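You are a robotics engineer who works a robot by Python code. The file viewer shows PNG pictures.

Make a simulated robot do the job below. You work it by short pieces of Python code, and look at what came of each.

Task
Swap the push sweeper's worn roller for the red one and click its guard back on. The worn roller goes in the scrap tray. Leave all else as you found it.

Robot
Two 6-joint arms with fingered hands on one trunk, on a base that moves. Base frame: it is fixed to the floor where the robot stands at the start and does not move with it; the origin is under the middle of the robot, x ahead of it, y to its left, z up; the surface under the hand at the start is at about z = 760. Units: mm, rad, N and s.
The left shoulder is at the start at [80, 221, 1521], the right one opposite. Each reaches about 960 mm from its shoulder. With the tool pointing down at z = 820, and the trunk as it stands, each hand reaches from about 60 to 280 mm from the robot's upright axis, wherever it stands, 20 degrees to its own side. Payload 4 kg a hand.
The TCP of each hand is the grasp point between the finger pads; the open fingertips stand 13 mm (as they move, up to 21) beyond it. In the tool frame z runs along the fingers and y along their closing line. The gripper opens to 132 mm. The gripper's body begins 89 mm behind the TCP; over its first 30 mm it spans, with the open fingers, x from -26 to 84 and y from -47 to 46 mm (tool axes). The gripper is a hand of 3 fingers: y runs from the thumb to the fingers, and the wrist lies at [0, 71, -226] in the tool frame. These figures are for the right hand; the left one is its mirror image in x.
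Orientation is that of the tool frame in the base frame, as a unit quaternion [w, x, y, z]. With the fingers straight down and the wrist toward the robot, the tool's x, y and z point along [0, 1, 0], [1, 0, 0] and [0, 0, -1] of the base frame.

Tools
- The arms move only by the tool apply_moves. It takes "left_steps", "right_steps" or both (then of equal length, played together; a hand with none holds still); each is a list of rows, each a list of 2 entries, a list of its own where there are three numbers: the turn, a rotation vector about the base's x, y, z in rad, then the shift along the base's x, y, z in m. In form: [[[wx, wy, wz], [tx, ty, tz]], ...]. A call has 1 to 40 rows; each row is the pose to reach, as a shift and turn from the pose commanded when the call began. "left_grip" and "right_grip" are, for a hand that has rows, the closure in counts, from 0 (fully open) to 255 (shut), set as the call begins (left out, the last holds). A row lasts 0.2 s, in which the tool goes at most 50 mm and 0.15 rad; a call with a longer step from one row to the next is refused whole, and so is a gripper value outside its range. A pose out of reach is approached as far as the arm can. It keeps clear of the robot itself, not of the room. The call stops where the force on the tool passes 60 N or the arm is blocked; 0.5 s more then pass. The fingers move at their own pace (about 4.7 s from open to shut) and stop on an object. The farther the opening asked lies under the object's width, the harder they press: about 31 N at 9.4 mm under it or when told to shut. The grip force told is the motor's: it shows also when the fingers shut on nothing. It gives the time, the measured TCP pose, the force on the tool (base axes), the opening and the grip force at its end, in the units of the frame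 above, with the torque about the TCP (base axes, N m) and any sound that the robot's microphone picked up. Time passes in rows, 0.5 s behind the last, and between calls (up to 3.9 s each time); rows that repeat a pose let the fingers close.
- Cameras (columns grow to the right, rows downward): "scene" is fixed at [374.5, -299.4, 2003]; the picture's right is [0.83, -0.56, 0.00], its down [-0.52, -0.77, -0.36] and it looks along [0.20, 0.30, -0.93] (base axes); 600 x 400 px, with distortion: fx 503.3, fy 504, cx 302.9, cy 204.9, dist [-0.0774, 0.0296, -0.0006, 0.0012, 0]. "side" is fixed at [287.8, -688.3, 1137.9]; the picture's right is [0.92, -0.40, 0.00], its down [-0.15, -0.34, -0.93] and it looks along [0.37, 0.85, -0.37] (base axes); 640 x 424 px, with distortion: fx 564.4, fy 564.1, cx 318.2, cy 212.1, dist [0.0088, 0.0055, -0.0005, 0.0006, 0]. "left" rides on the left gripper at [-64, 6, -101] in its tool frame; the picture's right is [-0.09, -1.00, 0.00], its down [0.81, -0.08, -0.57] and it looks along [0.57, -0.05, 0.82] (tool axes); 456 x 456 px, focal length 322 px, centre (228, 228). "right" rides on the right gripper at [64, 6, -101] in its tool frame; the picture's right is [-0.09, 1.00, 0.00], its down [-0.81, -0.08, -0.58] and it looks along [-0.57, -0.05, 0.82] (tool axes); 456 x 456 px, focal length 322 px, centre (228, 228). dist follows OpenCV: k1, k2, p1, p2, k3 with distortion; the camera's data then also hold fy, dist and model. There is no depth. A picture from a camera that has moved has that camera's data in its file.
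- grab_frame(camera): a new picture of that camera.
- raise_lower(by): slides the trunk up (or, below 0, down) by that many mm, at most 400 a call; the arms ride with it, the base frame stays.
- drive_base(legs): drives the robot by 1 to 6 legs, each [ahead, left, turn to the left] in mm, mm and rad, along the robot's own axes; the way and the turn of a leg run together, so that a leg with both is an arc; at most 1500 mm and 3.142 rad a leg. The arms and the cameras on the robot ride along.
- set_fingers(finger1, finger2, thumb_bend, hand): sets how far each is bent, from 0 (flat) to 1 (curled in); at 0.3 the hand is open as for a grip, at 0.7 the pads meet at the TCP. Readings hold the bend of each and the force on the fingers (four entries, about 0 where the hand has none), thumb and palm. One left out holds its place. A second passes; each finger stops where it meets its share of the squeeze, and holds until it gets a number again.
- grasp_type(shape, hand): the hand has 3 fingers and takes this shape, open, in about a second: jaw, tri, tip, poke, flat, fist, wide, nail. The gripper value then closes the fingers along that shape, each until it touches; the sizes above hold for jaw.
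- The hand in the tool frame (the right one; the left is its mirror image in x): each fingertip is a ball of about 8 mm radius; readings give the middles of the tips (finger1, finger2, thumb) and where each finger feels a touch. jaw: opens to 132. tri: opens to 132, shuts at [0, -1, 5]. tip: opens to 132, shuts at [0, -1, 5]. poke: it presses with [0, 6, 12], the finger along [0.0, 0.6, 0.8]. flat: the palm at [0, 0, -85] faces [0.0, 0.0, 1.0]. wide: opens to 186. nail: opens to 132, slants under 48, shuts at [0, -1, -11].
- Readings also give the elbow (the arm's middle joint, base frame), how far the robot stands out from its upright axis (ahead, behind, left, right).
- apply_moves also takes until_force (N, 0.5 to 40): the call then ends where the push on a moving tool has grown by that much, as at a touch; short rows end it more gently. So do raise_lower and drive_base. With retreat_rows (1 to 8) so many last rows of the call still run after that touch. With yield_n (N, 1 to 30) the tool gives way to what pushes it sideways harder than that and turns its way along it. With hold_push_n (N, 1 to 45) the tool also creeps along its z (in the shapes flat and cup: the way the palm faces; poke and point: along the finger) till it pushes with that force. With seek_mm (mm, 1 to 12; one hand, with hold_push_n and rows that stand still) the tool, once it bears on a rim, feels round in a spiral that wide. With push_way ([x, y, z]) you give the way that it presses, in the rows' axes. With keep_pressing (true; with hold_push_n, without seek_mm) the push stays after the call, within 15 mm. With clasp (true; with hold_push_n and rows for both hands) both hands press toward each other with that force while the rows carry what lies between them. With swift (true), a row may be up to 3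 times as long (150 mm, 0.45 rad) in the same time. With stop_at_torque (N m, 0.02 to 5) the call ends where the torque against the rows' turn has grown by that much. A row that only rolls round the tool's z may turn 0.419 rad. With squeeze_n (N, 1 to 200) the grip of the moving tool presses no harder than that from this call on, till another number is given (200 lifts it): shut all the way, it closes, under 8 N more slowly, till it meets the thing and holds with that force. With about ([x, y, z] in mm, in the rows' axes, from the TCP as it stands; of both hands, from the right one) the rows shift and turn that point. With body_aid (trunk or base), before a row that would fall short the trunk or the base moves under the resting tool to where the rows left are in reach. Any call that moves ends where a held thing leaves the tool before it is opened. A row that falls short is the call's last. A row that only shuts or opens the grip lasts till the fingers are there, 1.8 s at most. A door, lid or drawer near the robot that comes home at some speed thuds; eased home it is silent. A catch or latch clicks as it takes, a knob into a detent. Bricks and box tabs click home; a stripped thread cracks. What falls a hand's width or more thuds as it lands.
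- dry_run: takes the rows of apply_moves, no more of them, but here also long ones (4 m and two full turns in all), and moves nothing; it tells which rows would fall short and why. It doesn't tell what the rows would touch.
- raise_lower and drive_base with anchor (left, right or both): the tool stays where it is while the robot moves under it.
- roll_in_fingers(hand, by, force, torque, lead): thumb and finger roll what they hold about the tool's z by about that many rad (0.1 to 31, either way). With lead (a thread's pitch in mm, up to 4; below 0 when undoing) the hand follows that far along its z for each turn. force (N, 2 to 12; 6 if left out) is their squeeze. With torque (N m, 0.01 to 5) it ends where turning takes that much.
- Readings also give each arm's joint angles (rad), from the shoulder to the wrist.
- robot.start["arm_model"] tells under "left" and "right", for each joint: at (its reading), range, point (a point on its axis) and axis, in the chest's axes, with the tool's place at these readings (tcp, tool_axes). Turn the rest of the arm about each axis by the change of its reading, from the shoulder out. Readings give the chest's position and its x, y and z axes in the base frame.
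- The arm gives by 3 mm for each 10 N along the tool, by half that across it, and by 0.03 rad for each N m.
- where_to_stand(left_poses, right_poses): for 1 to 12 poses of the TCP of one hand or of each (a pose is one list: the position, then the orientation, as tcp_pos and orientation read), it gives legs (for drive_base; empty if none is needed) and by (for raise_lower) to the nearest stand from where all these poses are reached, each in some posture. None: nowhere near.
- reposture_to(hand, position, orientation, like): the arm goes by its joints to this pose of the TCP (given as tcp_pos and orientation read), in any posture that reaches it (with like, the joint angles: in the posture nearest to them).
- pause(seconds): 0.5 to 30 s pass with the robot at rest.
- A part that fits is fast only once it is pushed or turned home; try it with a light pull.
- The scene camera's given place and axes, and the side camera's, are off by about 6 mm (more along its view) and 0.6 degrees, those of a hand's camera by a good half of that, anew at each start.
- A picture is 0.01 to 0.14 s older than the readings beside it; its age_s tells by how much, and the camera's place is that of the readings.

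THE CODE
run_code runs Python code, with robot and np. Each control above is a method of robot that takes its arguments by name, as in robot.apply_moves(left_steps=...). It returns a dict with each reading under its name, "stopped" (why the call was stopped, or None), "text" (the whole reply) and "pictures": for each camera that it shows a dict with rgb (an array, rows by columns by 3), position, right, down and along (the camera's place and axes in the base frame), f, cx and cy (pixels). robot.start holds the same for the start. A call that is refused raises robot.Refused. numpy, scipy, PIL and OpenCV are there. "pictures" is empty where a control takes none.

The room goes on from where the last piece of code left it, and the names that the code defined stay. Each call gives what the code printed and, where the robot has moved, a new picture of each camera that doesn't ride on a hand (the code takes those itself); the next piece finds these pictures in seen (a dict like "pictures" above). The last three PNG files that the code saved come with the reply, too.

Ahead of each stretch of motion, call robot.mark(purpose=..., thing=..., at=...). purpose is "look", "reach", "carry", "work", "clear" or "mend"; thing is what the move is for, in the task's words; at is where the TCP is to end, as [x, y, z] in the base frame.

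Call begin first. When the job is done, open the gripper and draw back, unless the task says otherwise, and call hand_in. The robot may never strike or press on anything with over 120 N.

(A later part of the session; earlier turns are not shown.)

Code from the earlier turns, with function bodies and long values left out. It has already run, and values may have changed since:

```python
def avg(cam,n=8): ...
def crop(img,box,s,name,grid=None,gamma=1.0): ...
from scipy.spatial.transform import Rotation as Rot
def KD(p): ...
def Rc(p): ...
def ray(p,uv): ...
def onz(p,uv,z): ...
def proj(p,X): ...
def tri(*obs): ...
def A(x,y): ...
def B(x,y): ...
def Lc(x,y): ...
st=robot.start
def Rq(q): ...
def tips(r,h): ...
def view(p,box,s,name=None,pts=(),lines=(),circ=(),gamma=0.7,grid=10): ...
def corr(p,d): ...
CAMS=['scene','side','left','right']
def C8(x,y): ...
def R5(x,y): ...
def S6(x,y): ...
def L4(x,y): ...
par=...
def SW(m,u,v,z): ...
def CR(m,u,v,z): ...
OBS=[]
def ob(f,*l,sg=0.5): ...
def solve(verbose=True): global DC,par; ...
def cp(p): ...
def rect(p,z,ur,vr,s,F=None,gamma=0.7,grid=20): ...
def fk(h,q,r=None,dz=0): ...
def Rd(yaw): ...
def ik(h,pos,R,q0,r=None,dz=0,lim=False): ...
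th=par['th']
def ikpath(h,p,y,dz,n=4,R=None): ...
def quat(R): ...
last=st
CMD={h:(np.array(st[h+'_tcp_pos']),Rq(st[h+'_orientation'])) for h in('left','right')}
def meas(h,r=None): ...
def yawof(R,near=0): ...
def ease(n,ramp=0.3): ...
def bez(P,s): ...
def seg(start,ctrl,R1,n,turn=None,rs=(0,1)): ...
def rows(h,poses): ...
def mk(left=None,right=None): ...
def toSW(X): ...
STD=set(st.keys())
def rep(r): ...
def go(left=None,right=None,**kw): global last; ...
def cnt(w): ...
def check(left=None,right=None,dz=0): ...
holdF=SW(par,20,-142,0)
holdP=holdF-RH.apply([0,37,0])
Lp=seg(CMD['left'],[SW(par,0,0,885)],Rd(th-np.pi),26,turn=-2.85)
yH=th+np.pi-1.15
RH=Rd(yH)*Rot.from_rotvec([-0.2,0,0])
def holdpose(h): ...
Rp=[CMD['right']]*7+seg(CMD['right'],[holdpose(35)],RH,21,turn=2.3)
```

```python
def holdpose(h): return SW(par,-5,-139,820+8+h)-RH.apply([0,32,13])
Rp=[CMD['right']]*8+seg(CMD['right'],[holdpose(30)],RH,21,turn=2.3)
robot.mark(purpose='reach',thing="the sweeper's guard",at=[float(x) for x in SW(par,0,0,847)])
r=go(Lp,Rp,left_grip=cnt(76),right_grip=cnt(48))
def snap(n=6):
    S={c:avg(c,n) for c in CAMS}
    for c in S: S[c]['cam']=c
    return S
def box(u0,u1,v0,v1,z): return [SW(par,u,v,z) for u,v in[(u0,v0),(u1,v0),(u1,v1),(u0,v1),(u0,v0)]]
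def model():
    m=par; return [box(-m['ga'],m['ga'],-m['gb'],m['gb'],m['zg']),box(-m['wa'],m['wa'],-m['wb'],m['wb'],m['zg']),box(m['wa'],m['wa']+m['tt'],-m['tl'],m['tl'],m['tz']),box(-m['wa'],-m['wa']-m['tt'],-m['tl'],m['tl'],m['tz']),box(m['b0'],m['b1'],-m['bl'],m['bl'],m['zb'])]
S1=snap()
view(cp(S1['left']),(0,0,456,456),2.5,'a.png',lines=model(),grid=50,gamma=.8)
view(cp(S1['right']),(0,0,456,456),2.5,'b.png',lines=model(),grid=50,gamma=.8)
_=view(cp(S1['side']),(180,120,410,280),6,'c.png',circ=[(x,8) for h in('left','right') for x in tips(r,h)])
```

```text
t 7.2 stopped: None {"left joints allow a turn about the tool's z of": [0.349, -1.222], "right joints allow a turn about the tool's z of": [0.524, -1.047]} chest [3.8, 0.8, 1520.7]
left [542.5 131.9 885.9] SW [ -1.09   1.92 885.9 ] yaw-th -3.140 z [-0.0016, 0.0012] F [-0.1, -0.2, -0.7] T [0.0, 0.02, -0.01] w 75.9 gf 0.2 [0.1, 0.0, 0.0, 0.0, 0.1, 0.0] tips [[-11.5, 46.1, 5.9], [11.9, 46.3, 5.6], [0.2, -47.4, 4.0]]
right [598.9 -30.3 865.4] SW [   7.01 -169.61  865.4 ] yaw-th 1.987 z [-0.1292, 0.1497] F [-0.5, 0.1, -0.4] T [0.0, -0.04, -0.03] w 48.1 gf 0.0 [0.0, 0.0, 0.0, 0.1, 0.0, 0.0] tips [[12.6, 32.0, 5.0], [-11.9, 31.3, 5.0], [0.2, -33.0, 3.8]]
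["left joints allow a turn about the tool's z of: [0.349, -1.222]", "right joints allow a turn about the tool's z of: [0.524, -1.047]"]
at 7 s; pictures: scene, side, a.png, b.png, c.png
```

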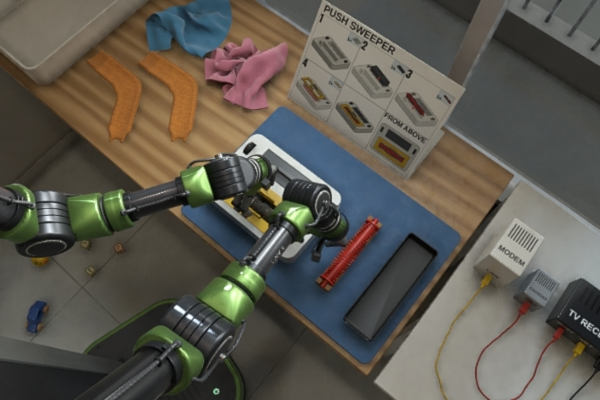

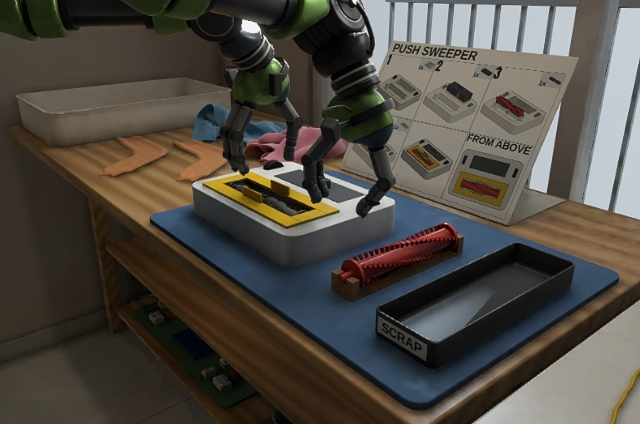

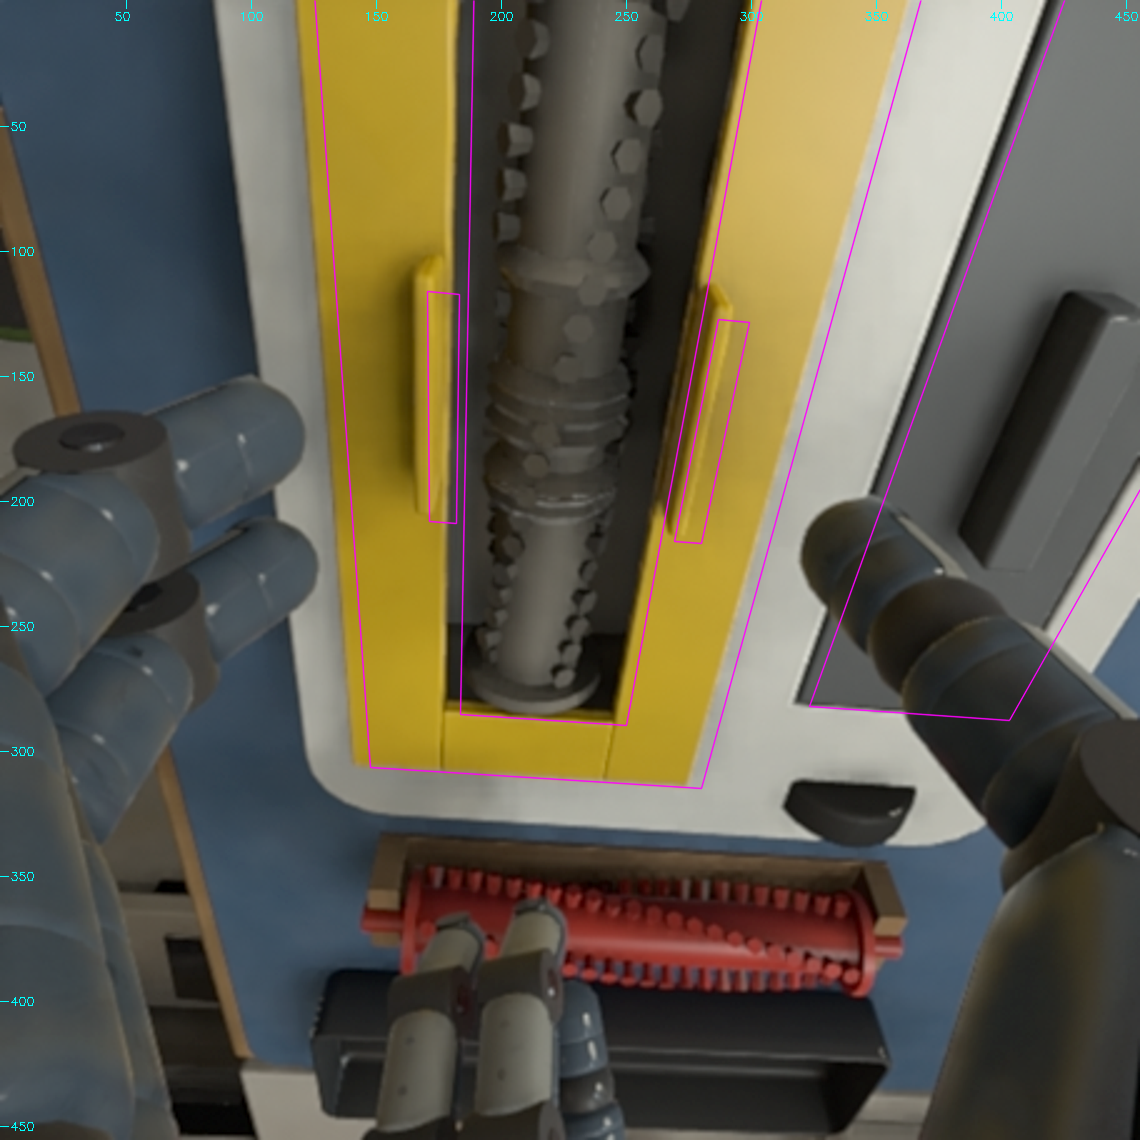

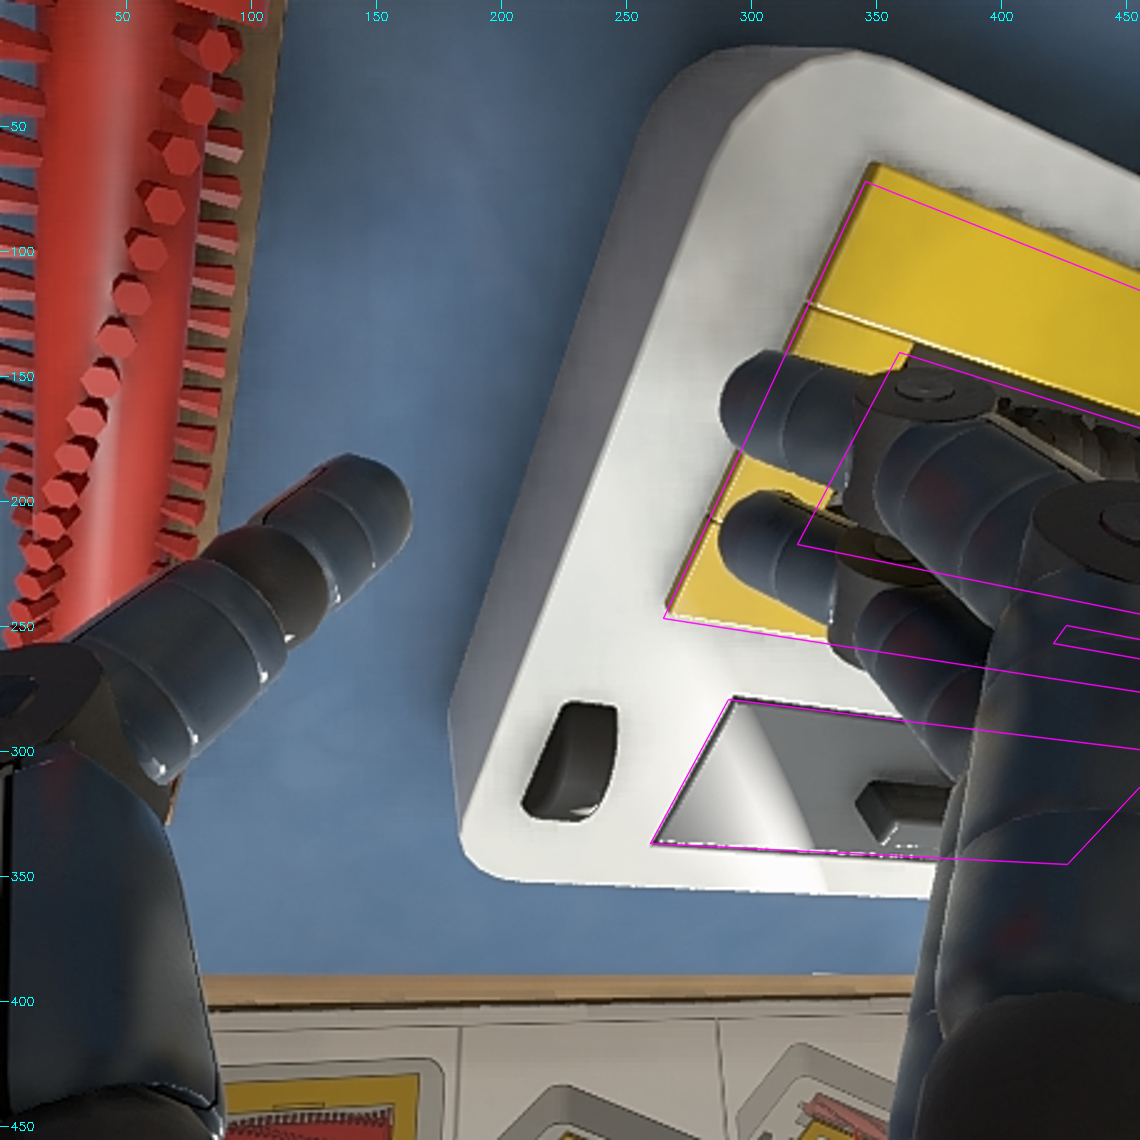

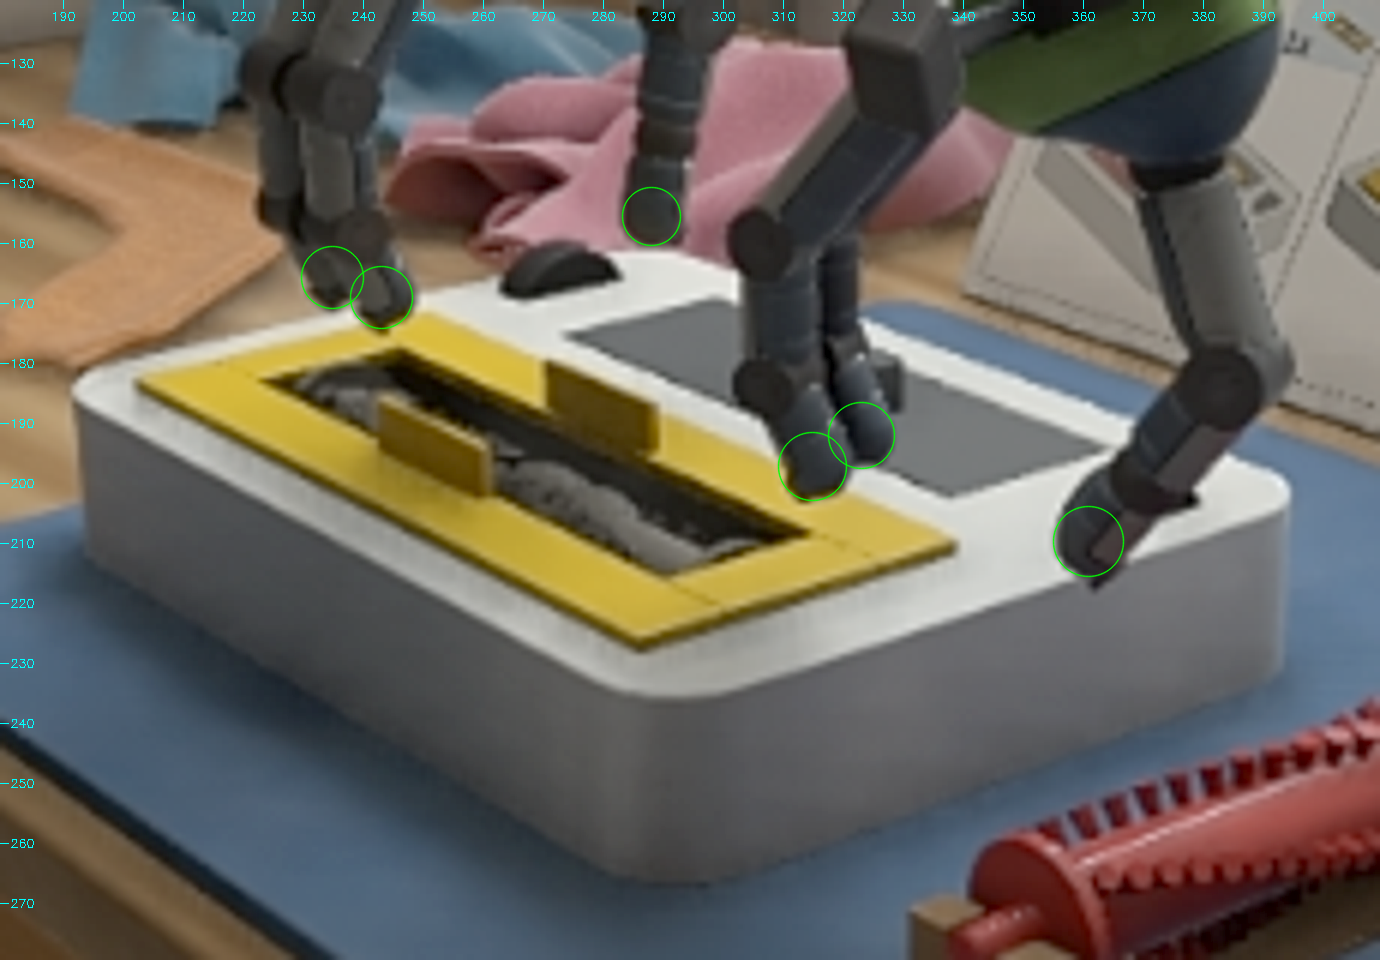

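```python
_=view(cp(S1['left']),(130,90,310,330),5,'a.png',gamma=.9)
_=view(cp(S1['left']),(135,325,375,410),7,'b.png',gamma=.7)
_=view(cp(S1['scene']),(305,205,395,300),11,'c.png',gamma=.8)
```

```text
at 7 s; pictures: a.png, b.png, c.png
```

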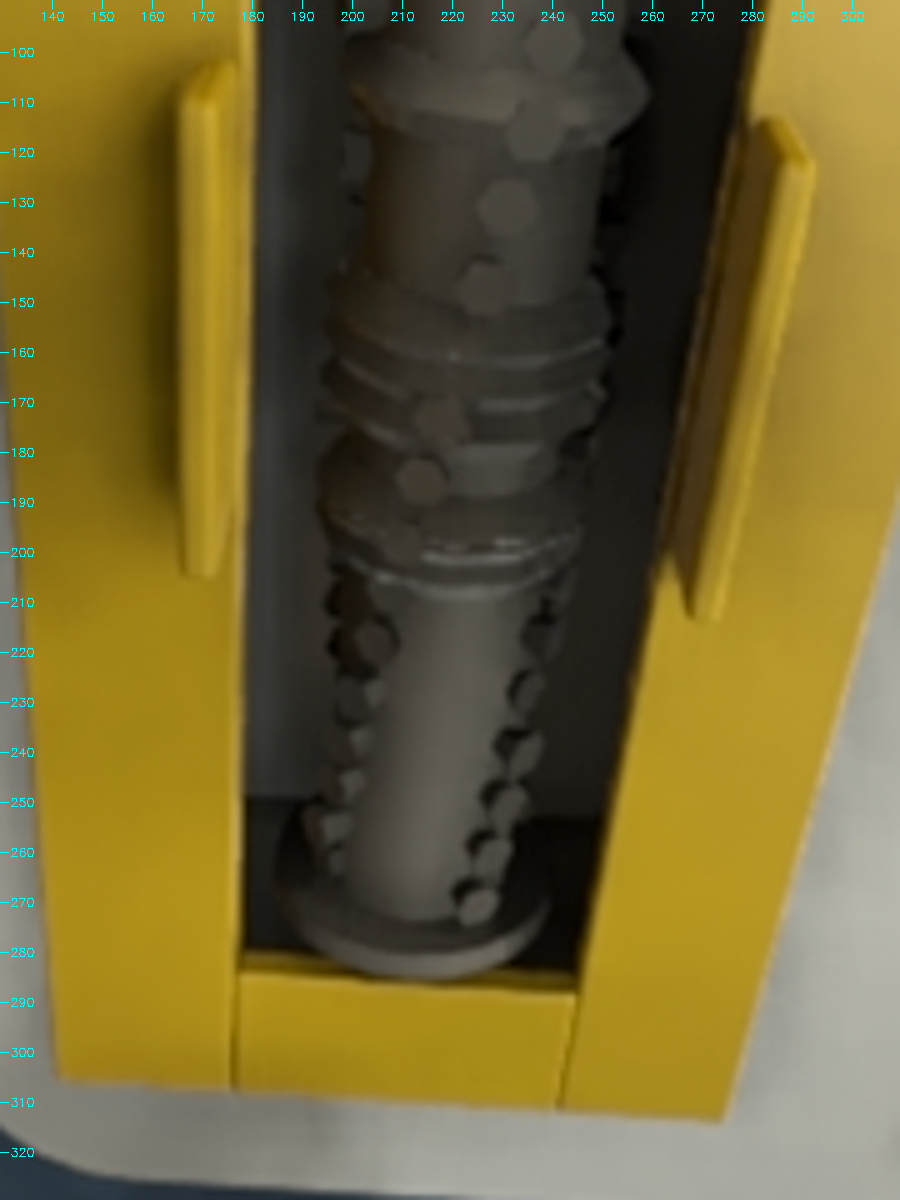

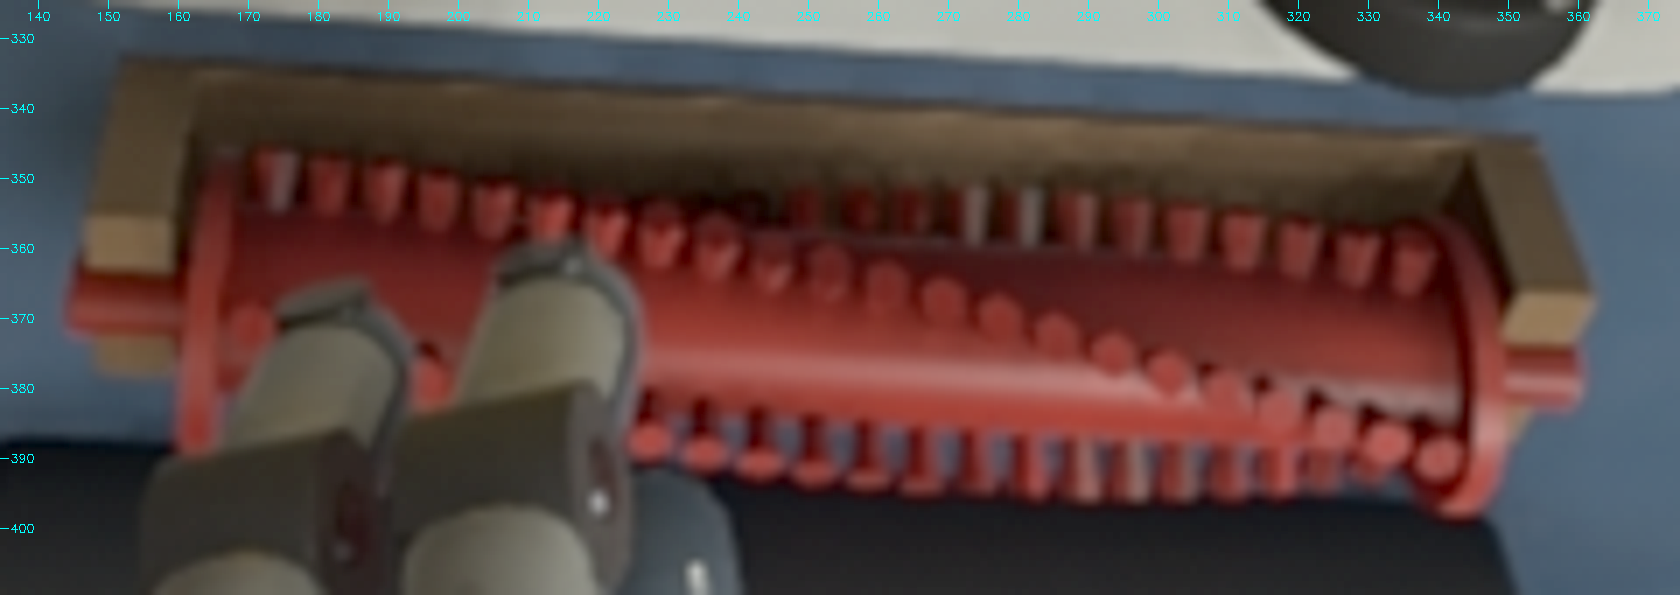

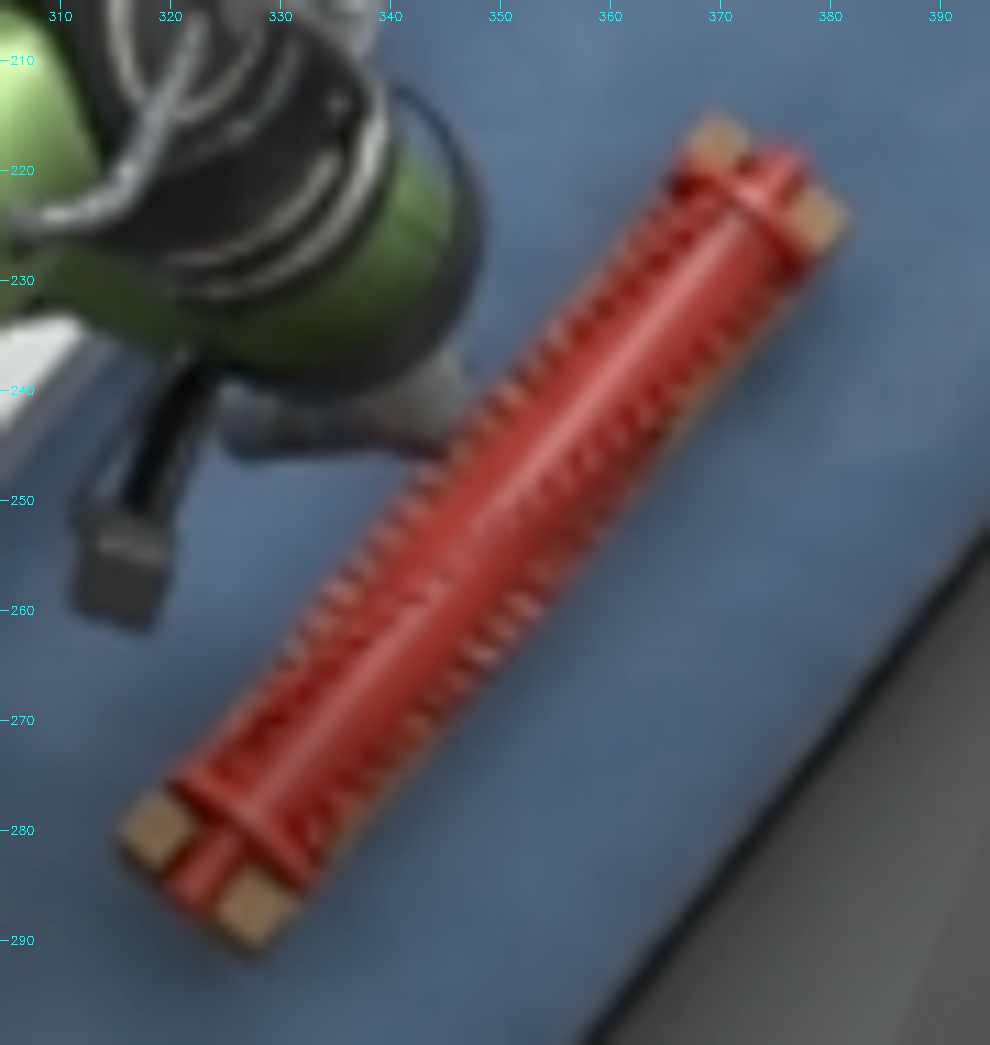

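```python
del OBS[-12:]
def PX(x0,y0,s): return lambda x,y:(x0+x/s-.5,y0+y/s-.5)
l1,r1,sd1,sc1=S1['left'],S1['right'],S1['side'],S1['scene']
a=PX(130,90,5);b=PX(135,325,7);c=PX(305,205,11);f25=PX(0,0,2.5);s6=PX(180,120,6)
def G(su,ku,sv,kv,kz='zg'): return lambda m:SW(m,su*m[ku],sv*m[kv],m[kz])
ob(G(-1,'ga',-1,'gb'),(l1,a(58,1080)),(r1,f25(876,163)))
ob(G(1,'ga',-1,'gb'),(l1,a(724,1122)),(r1,f25(669,615)))
ob(G(-1,'wa',-1,'gb'),(l1,a(235,1090)),(r1,f25(811,304)))
ob(G(1,'wa',-1,'gb'),(l1,a(560,1111)),(r1,f25(712,519)))
ob(G(-1,'wa',-1,'wb'),(l1,a(240,970)),(r1,f25(913,340)))
ob(G(1,'wa',-1,'wb'),(l1,a(579,992)))
ob(G(1,'b0',-1,'bl','zb'),(l1,f25(794,703)),(r1,f25(733,695)))
ob(G(1,'b1',-1,'bl','zb'),(r1,f25(652,845)))
ob(lambda m:SW(m,-m['wa']-m['tt']/2,-m['tl'],m['tz']),(l1,a(200,579)))
ob(lambda m:SW(m,-m['wa']-m['tt']/2,m['tl'],m['tz']),(l1,a(198,97)))
ob(lambda m:SW(m,m['wa']+m['tt']/2,-m['tl'],m['tz']),(l1,a(704,623)),(sd1,s6(655,402)))
ob(lambda m:SW(m,m['wa']+m['tt']/2,m['tl'],m['tz']),(l1,a(798,160)))
ob(lambda m:CR(m,0,m['rw'],m['zm']),(l1,b(120,58)))
ob(lambda m:CR(m,0,m['rw'],m['rz']),(l1,b(85,215)))
ob(lambda m:CR(m,m['rd'],m['rw'],m['rz']),(l1,b(170,218)))
ob(lambda m:CR(m,m['rl'],m['rw'],m['zm']),(l1,b(1535,135)))
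ob(lambda m:CR(m,m['rl'],m['rw'],m['rz']),(l1,b(1597,295)),(sc1,c(715,110)))
ob(lambda m:CR(m,m['rl']-m['rd'],m['rw'],m['rz']),(l1,b(1516,291)))
T1L,T1R=tips(r,'left'),tips(r,'right')
for X,p,uv,sg in [(T1L[0],l1,f25(254,432),2),(T1L[1],l1,f25(273,565),2),(T1L[2],l1,f25(852,551),2),
 (T1R[0],r1,f25(774,406),2),(T1R[1],r1,f25(767,541),2),(T1R[2],r1,f25(362,510),2),
 (T1R[0],sd1,s6(814,466),.7),(T1R[1],sd1,s6(862,434),.7),(T1R[2],sd1,s6(1091,541),.7),(T1L[2],sd1,s6(652,213),.7),(T1L[1],sd1,s6(383,296),.7),(T1L[0],sd1,s6(332,277),.7)]:
    print(proj(cp(p),X)[0]-uv,end=' ')
    ob(lambda m,X=X:X,(p,uv),sg=sg)
solve()
_=view(cp(l1),(0,0,456,456),2.5,'a.png',lines=model(),grid=50,gamma=.8,circ=[(x,8) for x in list(T1L)+list(T1R)])
_=view(cp(r1),(0,0,456,456),2.5,'b.png',lines=model()+[box(-66,155,-150,150,par['zb'])],grid=50,gamma=.8,circ=[(x,8) for x in T1R])
print(toSW(T1L),toSW(T1R))
```

```text
[3.27 0.89] [2.4  1.01] [8.02 2.4 ] [-2.5  -2.04] [-4.39  0.06] [-4.5  1.2] [-0.39 -0.05] [-0.13  0.1 ] [-0.44  0.05] [-0.17  0.43] [-0.37  0.25] [-0.01  0.01] {'cx': (542.5, 0.2), 'cy': (130.5, 0.2), 'th': (0.288, 0.002), 'zg': (824.7, 0.5), 'ga': (49.6, 0.2), 'gb': (121.8, 0.3), 'wa': (23.9, 0.2), 'wb': (97.0, 0.3), 'tl': (24.9, 0.2), 'tz': (839.9, 0.6), 'tt': (5.9, 0.4), 'zb': (819.8, 0.6), 'b0': (75.4, 0.4), 'b1': (134.9, 0.6), 'bl': (89.8, 0.3), 'rx': (558.7, 0.3), 'ry': (-121.1, 0.4), 'rth': (0.286, 0.003), 'rz': (797.2, 0.6), 'rw': (19.9, 0.2), 'ri': (7.8, 0.4), 'rd': (12.0, 0.3), 'zm': (770.0, 0.7), 'rl': (220.4, 0.7)}
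scene [ 1.98  0.87 -7.75] [ 0.3  -0.31 -0.11]
side [ 0.4  0.5 -2.6] [0.2  0.4  0.06]
left [ 1.19 -1.25  1.62] [-0.06 -0.58  0.13]
right [1.25 3.71 0.34] [-0.   -0.07  0.09]
rms 0.6738856452193649 [(22, 'side', array([ 2.21, -0.06])), (31, 'left', array([ 2.43, -0.85]))]
[[-45.71  12.74 880.07]
 [-45.88 -10.66 880.34]
 [ 47.81   1.17 881.84]] [[ -16.19 -145.74  866.85]
 [   6.5  -136.47  866.67]
 [  20.99 -199.23  855.15]]
at 7 s; pictures: a.png, b.png
```

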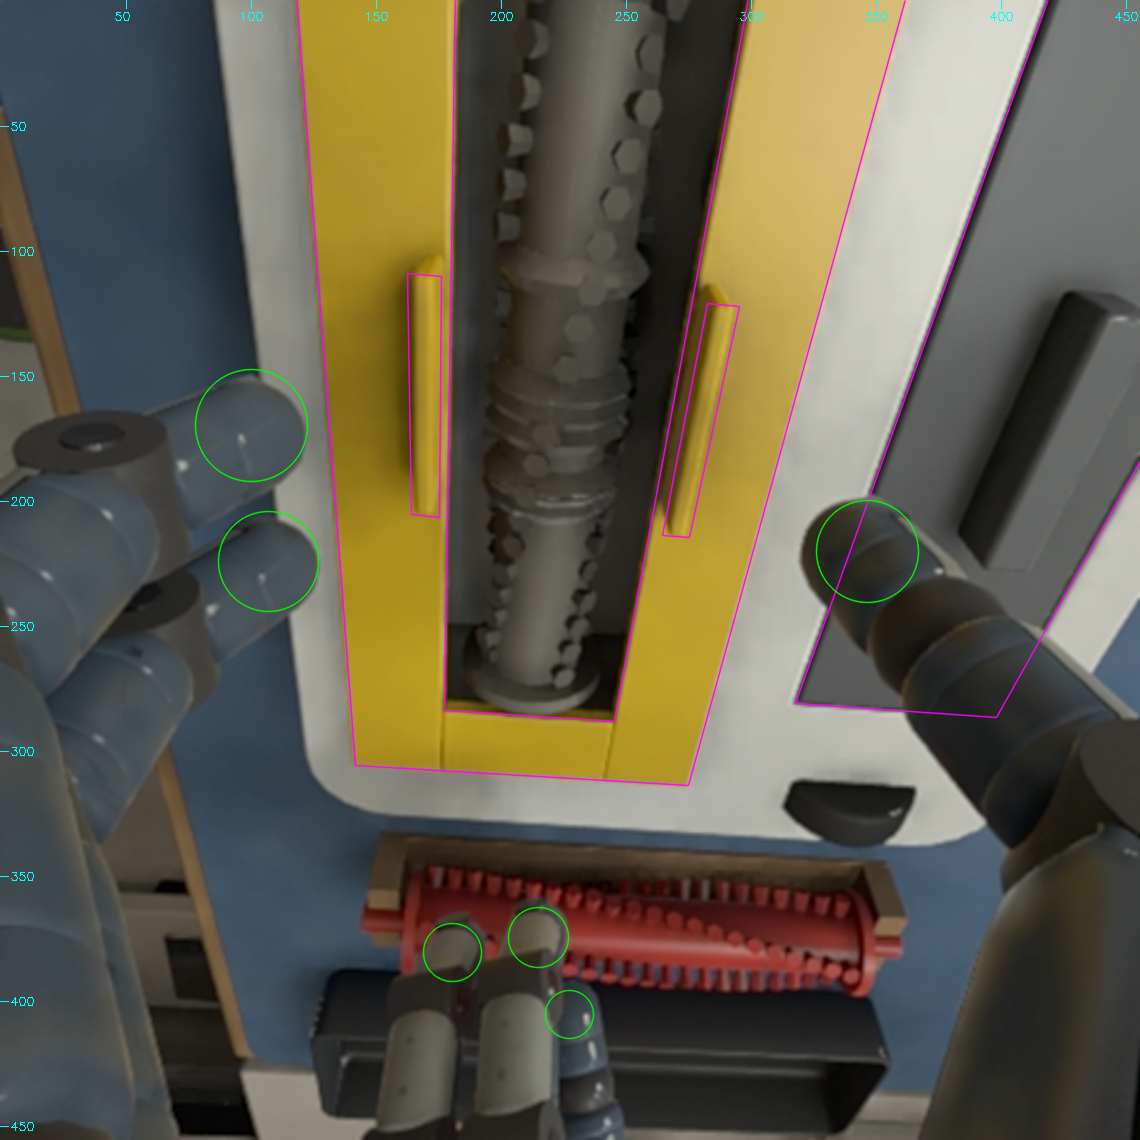

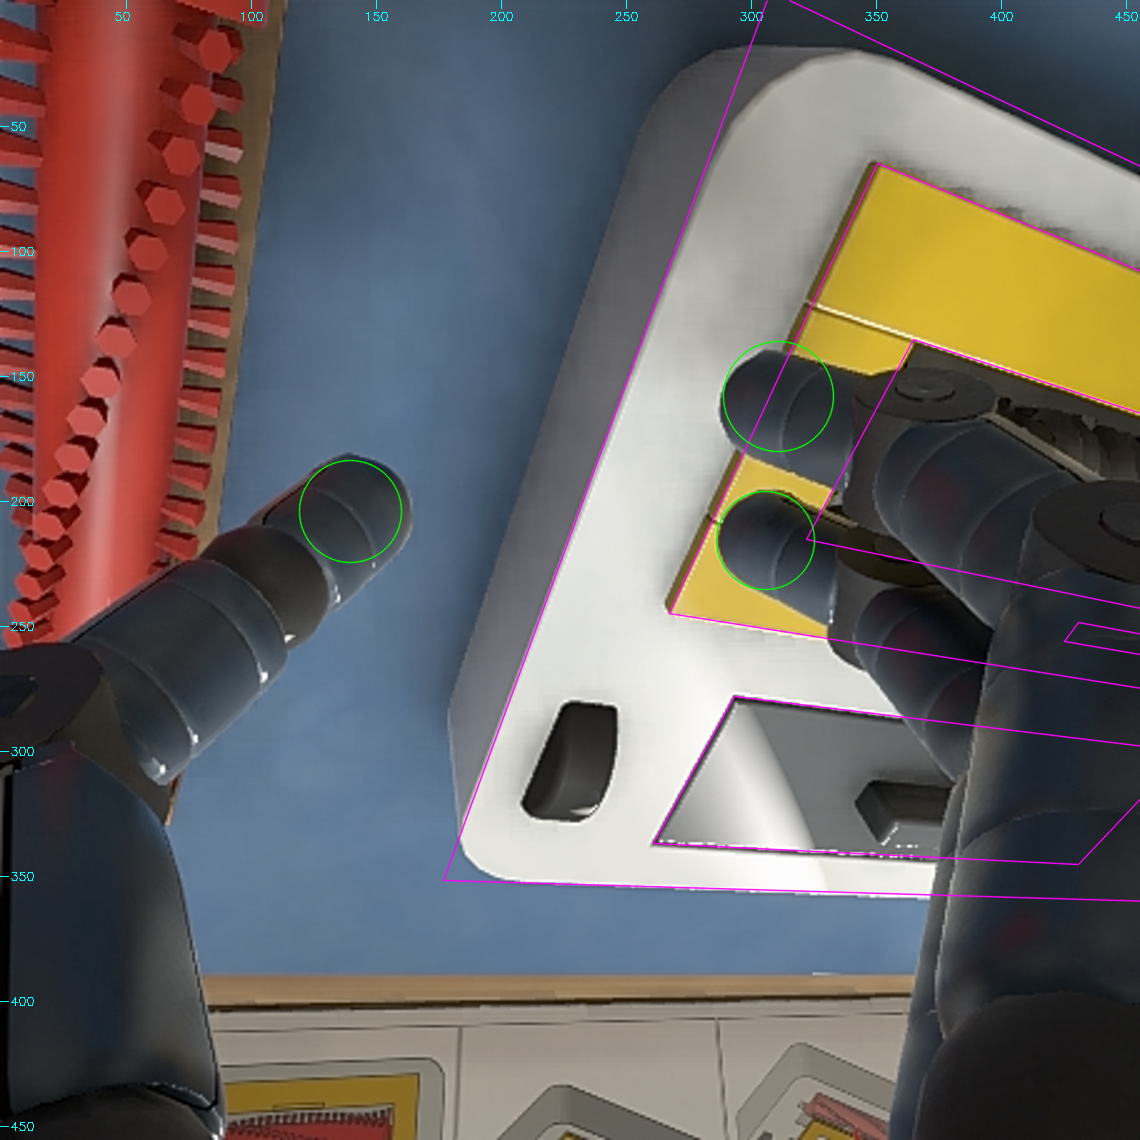

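```python
th=par['th']
def sync(*hs):
    for h in hs: CMD[h]=meas(h)
sync('left','right')
RL=Rd(th-np.pi)
RH=Rd(th+np.pi-1.3)*Rot.from_rotvec([-0.22,0,0])
def holdpose(h): return SW(par,-8,-142,par['zb']+8+h)-RH.apply([0,31.7,5])
Lp=seg(CMD['left'],[SW(par,-0.4,0,840)],RL,7)
Rp=seg(CMD['right'],[holdpose(1.5)],RH,7)
check(Lp,Rp)
robot.mark(purpose='reach',thing="the sweeper's guard",at=[float(x) for x in SW(par,0,0,840)])
r=go(Lp,Rp,left_grip=cnt(68))
print(toSW(tips(r,'left')),toSW(tips(r,'right')))
S2=snap(4)
_=view(cp(S2['left']),(0,0,456,456),2,'a.png',grid=50,gamma=.8)
_=view(cp(S2['side']),(180,130,410,280),6,'c.png')
```

```text
left min margin 0.55 at 0 err 0.0 max step [8.301, 0.0] q end [-0.27  0.11  0.    1.32 -0.47 -0.87 -2.38]
right min margin 0.53 at 6 err 0.0 max step [7.045, 0.027] q end [-0.38  0.6   0.    0.56 -0.52 -1.13 -1.53]
arm-arm dist [155, 155, 156, 157, 158, 160, 160]
every row is in reach
left fingertips at the last pose, as now bent (base frame): [[494.0, 127.0, 834.0], [501.0, 104.0, 834.0], [587.0, 142.0, 836.0]]
right fingertips at the last pose, as now bent (base frame): [[564.0, -15.0, 829.0], [584.0, -2.0, 829.0], [608.0, -62.0, 816.0]]
t 9.2 stopped: None {'right_touch': [None, [-12.9, 31.9, 14.8], None], "left joints allow a turn about the tool's z of": [0.349, -5.585], "right joints allow a turn about the tool's z of": [0.175, -1.047]} chest [3.7, 0.6, 1520.7]
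left [541.8 129.2 840.9] SW [ -1.03  -1.1  840.9 ] yaw-th -3.140 z [-0.0004, 0.0028] F [-0.2, 0.6, 0.7] T [-0.01, 0.02, 0.02] w 67.2 gf 0.1 [0.0, 0.0, 0.0, 0.0, 0.1, 0.0] tips [[-12.1, 42.6, 5.0], [11.4, 41.7, 4.7], [-0.1, -42.4, 4.0]]
right [590.  -37.3 826.6] SW [  -2.11 -174.43  826.6 ] yaw-th 1.845 z [-0.1201, 0.1866] F [0.1, 0.1, 0.1] T [0.02, -0.01, 0.0] w 48.1 gf 0.0 [0.0, 0.6, 0.1, 0.0, 0.0, 0.0] tips [[12.6, 32.0, 5.0], [-11.9, 31.3, 5.0], [0.2, -33.0, 3.8]]
['right_touch: [-, [-12.9, 31.9, 14.8], -]', "left joints allow a turn about the tool's z of: [0.349, -5.585]", "right joints allow a turn about the tool's z of: [0.175, -1.047]"]
[[-43.64  10.96 835.92]
 [-42.71 -12.54 836.15]
 [ 41.37  -0.93 836.92]] [[ -23.   -146.75  828.85]
 [   0.76 -140.76  828.65]
 [   6.18 -204.65  815.57]]
at 9 s; pictures: scene, side, a.png, c.png
```

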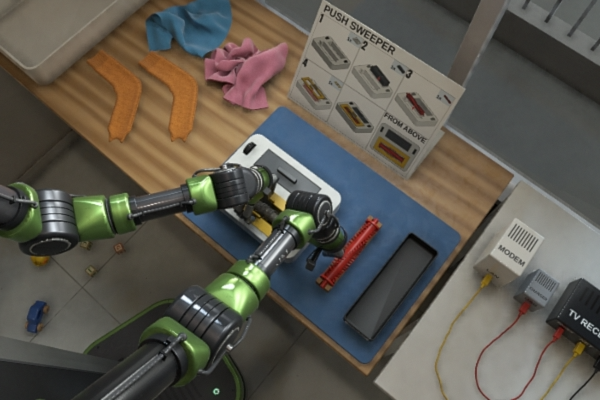

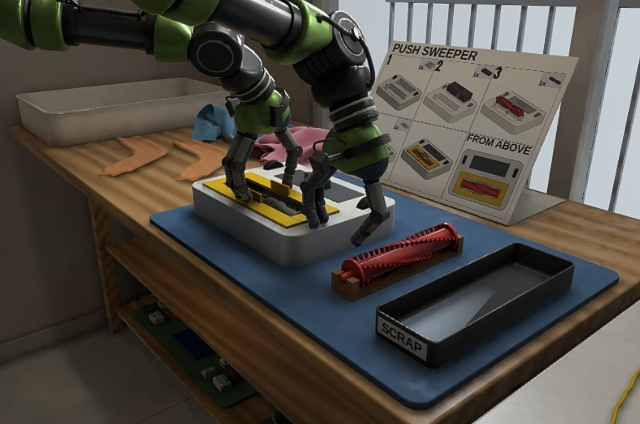

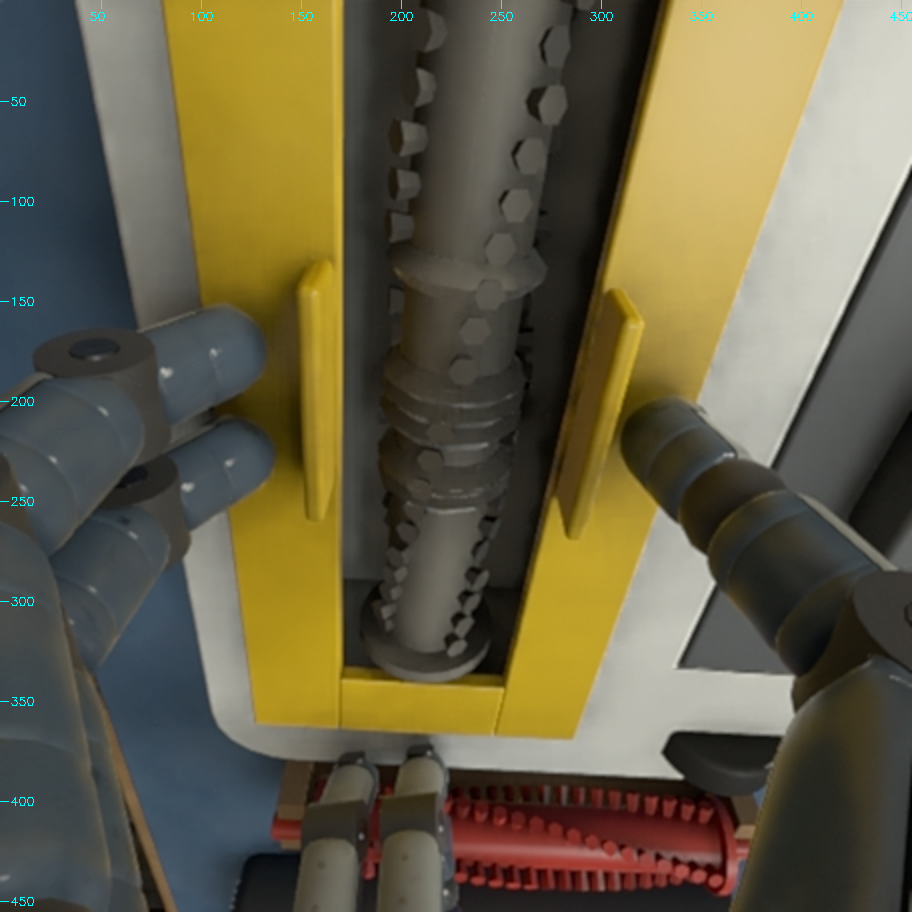

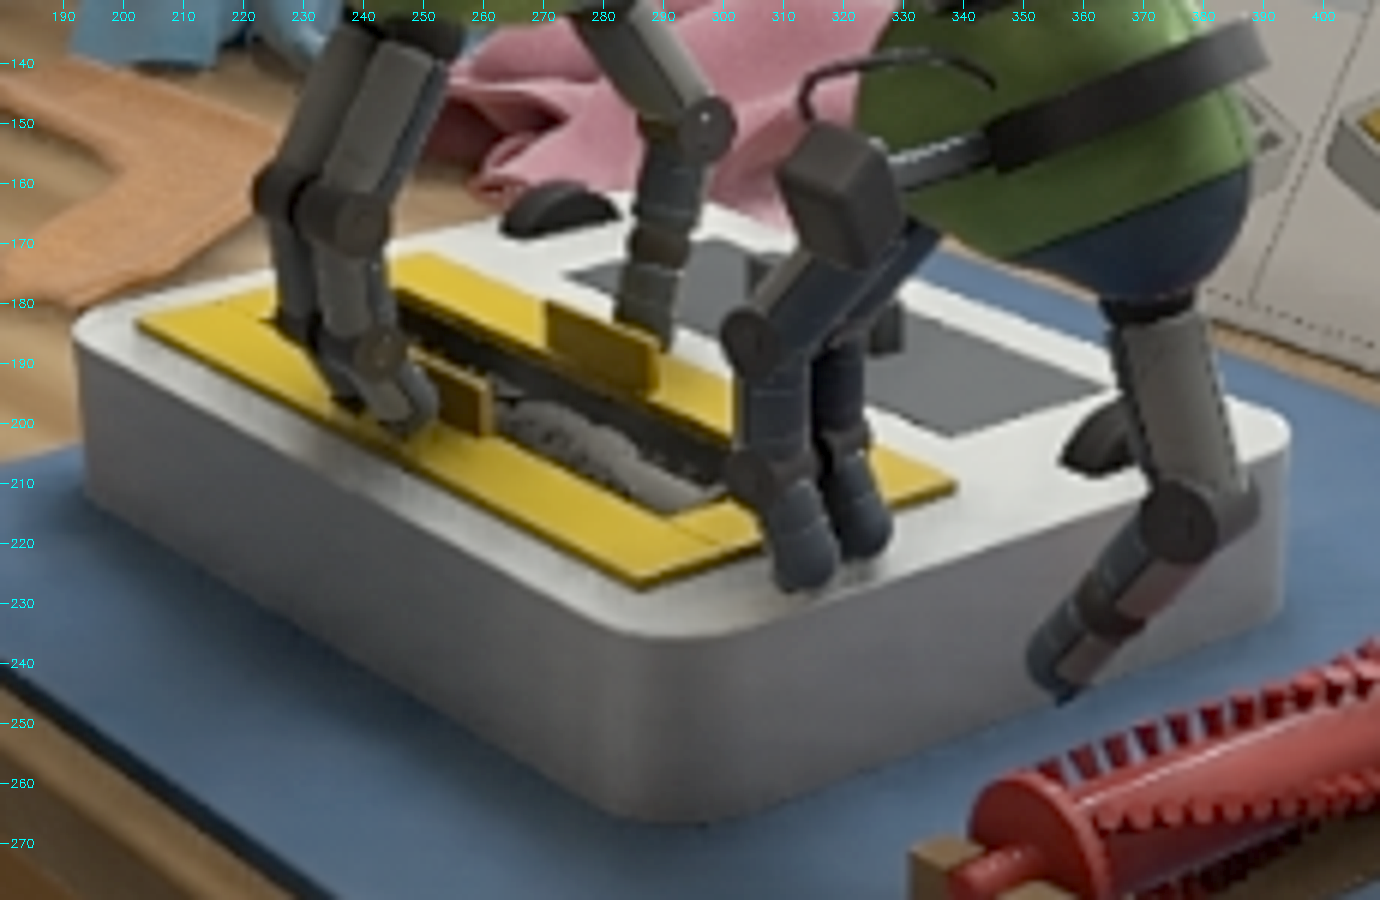

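```python
def dSW(u,v,z): return SW(par,u,v,z)-SW(par,0,0,0)
pL=CMD['left'][0]+dSW(0.6,0.5,-1.0); pR=CMD['right'][0]+dSW(0,0.3,-3.2)
Lp=seg(CMD['left'],[pL],RL,2); Lp+= [Lp[-1]]*4
Rp=seg(CMD['right'],[pR],RH,3)
robot.mark(purpose='reach',thing="the sweeper's guard",at=[float(x) for x in pL])
r=go(Lp,Rp,left_grip=255)
print(toSW(tips(r,'left')),toSW(tips(r,'right')))
GRIP=dict(cmd=CMD['left'],meas=meas('left'),r=r)
S3=snap(6)
_=view(cp(S3['left']),(0,0,456,456),2,'a.png',grid=50,gamma=.8,lines=model())
```

```text
t 10.7 stopped: None {'left_mean force': [0.87, -0.59, 0.11], 'left_touch': [[-10.9, 28.5, 5.3], [11.6, 28.7, 4.9], [-0.1, -29.7, 2.9]], 'right_mean force': [-2.03, -2.26, 8.9], 'right_touch': [[10.2, 31.2, 13.9], [-12.7, 32.0, 13.6], None], "left joints allow a turn about the tool's z of": [0.349, -5.585], "right joints allow a turn about the tool's z of": [0.175, -1.047]} chest [3.0, -0.2, 1519.3]
left [541.7 129.9 840.1] SW [ -0.93  -0.4  840.1 ] yaw-th -3.140 z [-0.0044, 0.0008] F [1.9, 0.0, -0.2] T [-0.07, 0.13, 0.01] w 52.5 gf 30.8 [14.3, 14.7, 0.0, 0.1, 30.6, 0.0] tips [[-11.7, 32.8, 5.1], [12.4, 33.1, 4.7], [-0.7, -34.8, 3.3]]
right [592.3 -35.5 826.1] SW [   0.61 -173.36  826.1 ] yaw-th 1.846 z [-0.1267, 0.1949] F [-2.2, -3.4, 9.6] T [0.29, 0.24, 0.12] w 48.7 gf 0.2 [6.8, 3.3, 0.0, 0.0, 0.2, 0.0] tips [[12.6, 32.0, 5.0], [-11.9, 31.3, 5.0], [0.2, -33.0, 3.8]]
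['left_mean force: [0.87, -0.59, 0.11]', 'left_touch: [[-10.9, 28.5, 5.3], [11.6, 28.7, 4.9], [-0.1, -29.7, 2.9]]', 'right_mean force: [-2.03, -2.26, 8.9]', 'right_touch: [[10.2, 31.2, 13.9], [-12.7, 32.0, 13.6], -]', "left joints allow a turn about the tool's z of: [0.349, -5.585]", "right joints allow a turn about the tool's z of: [0.175, -1.047]"]
[[-33.76  11.27 835.15]
 [-34.03 -12.83 835.51]
 [ 33.86   0.36 836.66]] [[ -20.29 -145.72  828.71]
 [   3.47 -139.7   828.48]
 [   8.88 -203.46  814.73]]
at 11 s; pictures: scene, side, a.png
```

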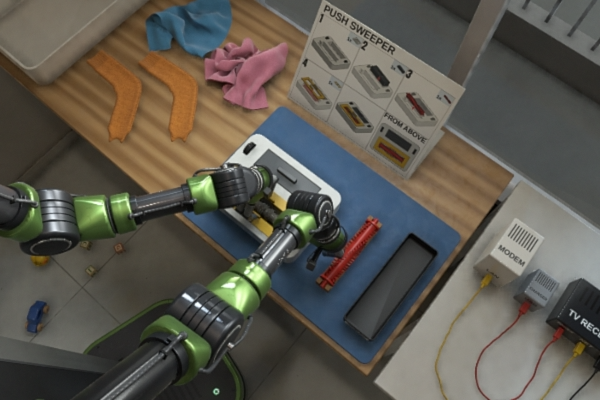

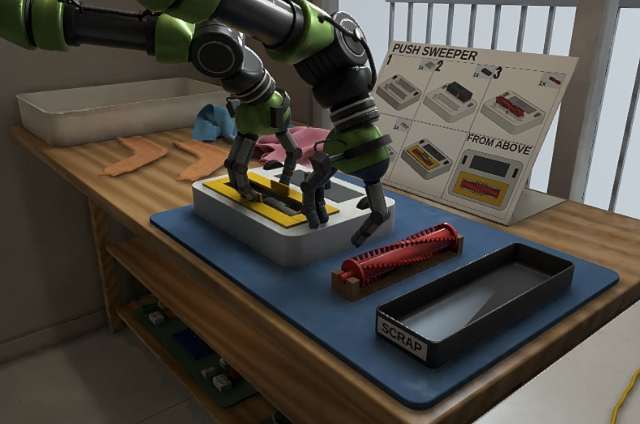

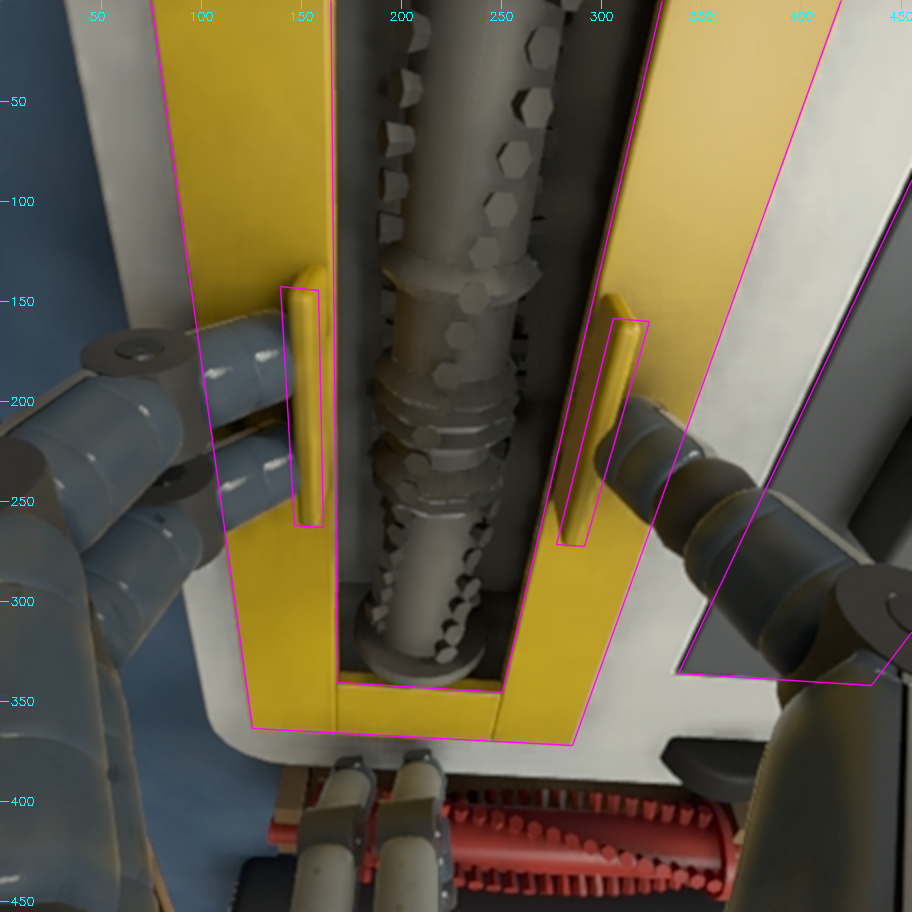

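```python
pL1=pL+[0,0,16]
robot.mark(purpose='work',thing="the sweeper's guard",at=[float(x) for x in pL1])
r=go(seg(CMD['left'],[pL1],RL,7),until_force=35)
S4=snap(4)
_=view(cp(S4['left']),(0,0,456,456),2,'a.png',grid=50,gamma=.8,lines=model()[-1:])
_=view(cp(S4['right']),(0,0,456,456),2,'b.png',grid=50,gamma=.8,lines=model()[-1:])
_=view(cp(S4['side']),(180,130,410,280),6,'c.png')
```

```text
t 12.7 stopped: None {'left_touch': [[-10.8, 28.1, 4.0], [12.0, 28.6, 5.3], [0.3, -30.4, 3.0]], 'right_touch': [[11.3, 32.7, 14.5], [-11.4, 32.1, 15.4], None], "left joints allow a turn about the tool's z of": [0.349, -5.585], 'heard': 'pop'} chest [2.7, 0.1, 1519.3]
left [542.4 128.2 855.4] SW [ -0.74  -2.23 855.4 ] yaw-th -3.140 z [-0.0016, 0.0012] F [0.3, -0.3, -1.2] T [-0.01, 0.01, 0.01] w 52.3 gf 31.2 [15.7, 15.8, 0.0, 0.1, 31.5, 0.0] tips [[-11.7, 32.8, 5.1], [12.4, 33.1, 4.7], [-0.7, -34.8, 3.3]]
right [592.6 -35.2 826.6] SW [   0.98 -173.15  826.6 ] yaw-th 1.846 z [-0.1248, 0.1955] F [-1.5, -1.4, 8.7] T [0.27, 0.14, 0.06] w 47.6 gf 0.0 [2.3, 6.8, 0.1, 0.1, 0.0, 0.0] tips [[12.6, 32.0, 5.0], [-11.9, 31.3, 5.0], [0.2, -33.0, 3.8]]
['left_touch: [[-10.8, 28.1, 4.0], [12.0, 28.6, 5.3], [0.3, -30.4, 3.0]]', 'right_touch: [[11.3, 32.7, 14.5], [-11.4, 32.1, 15.4], -]', "left joints allow a turn about the tool's z of: [0.349, -5.585]", 'heard: pop']
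at 13 s; pictures: scene, side, a.png, b.png, c.png
```

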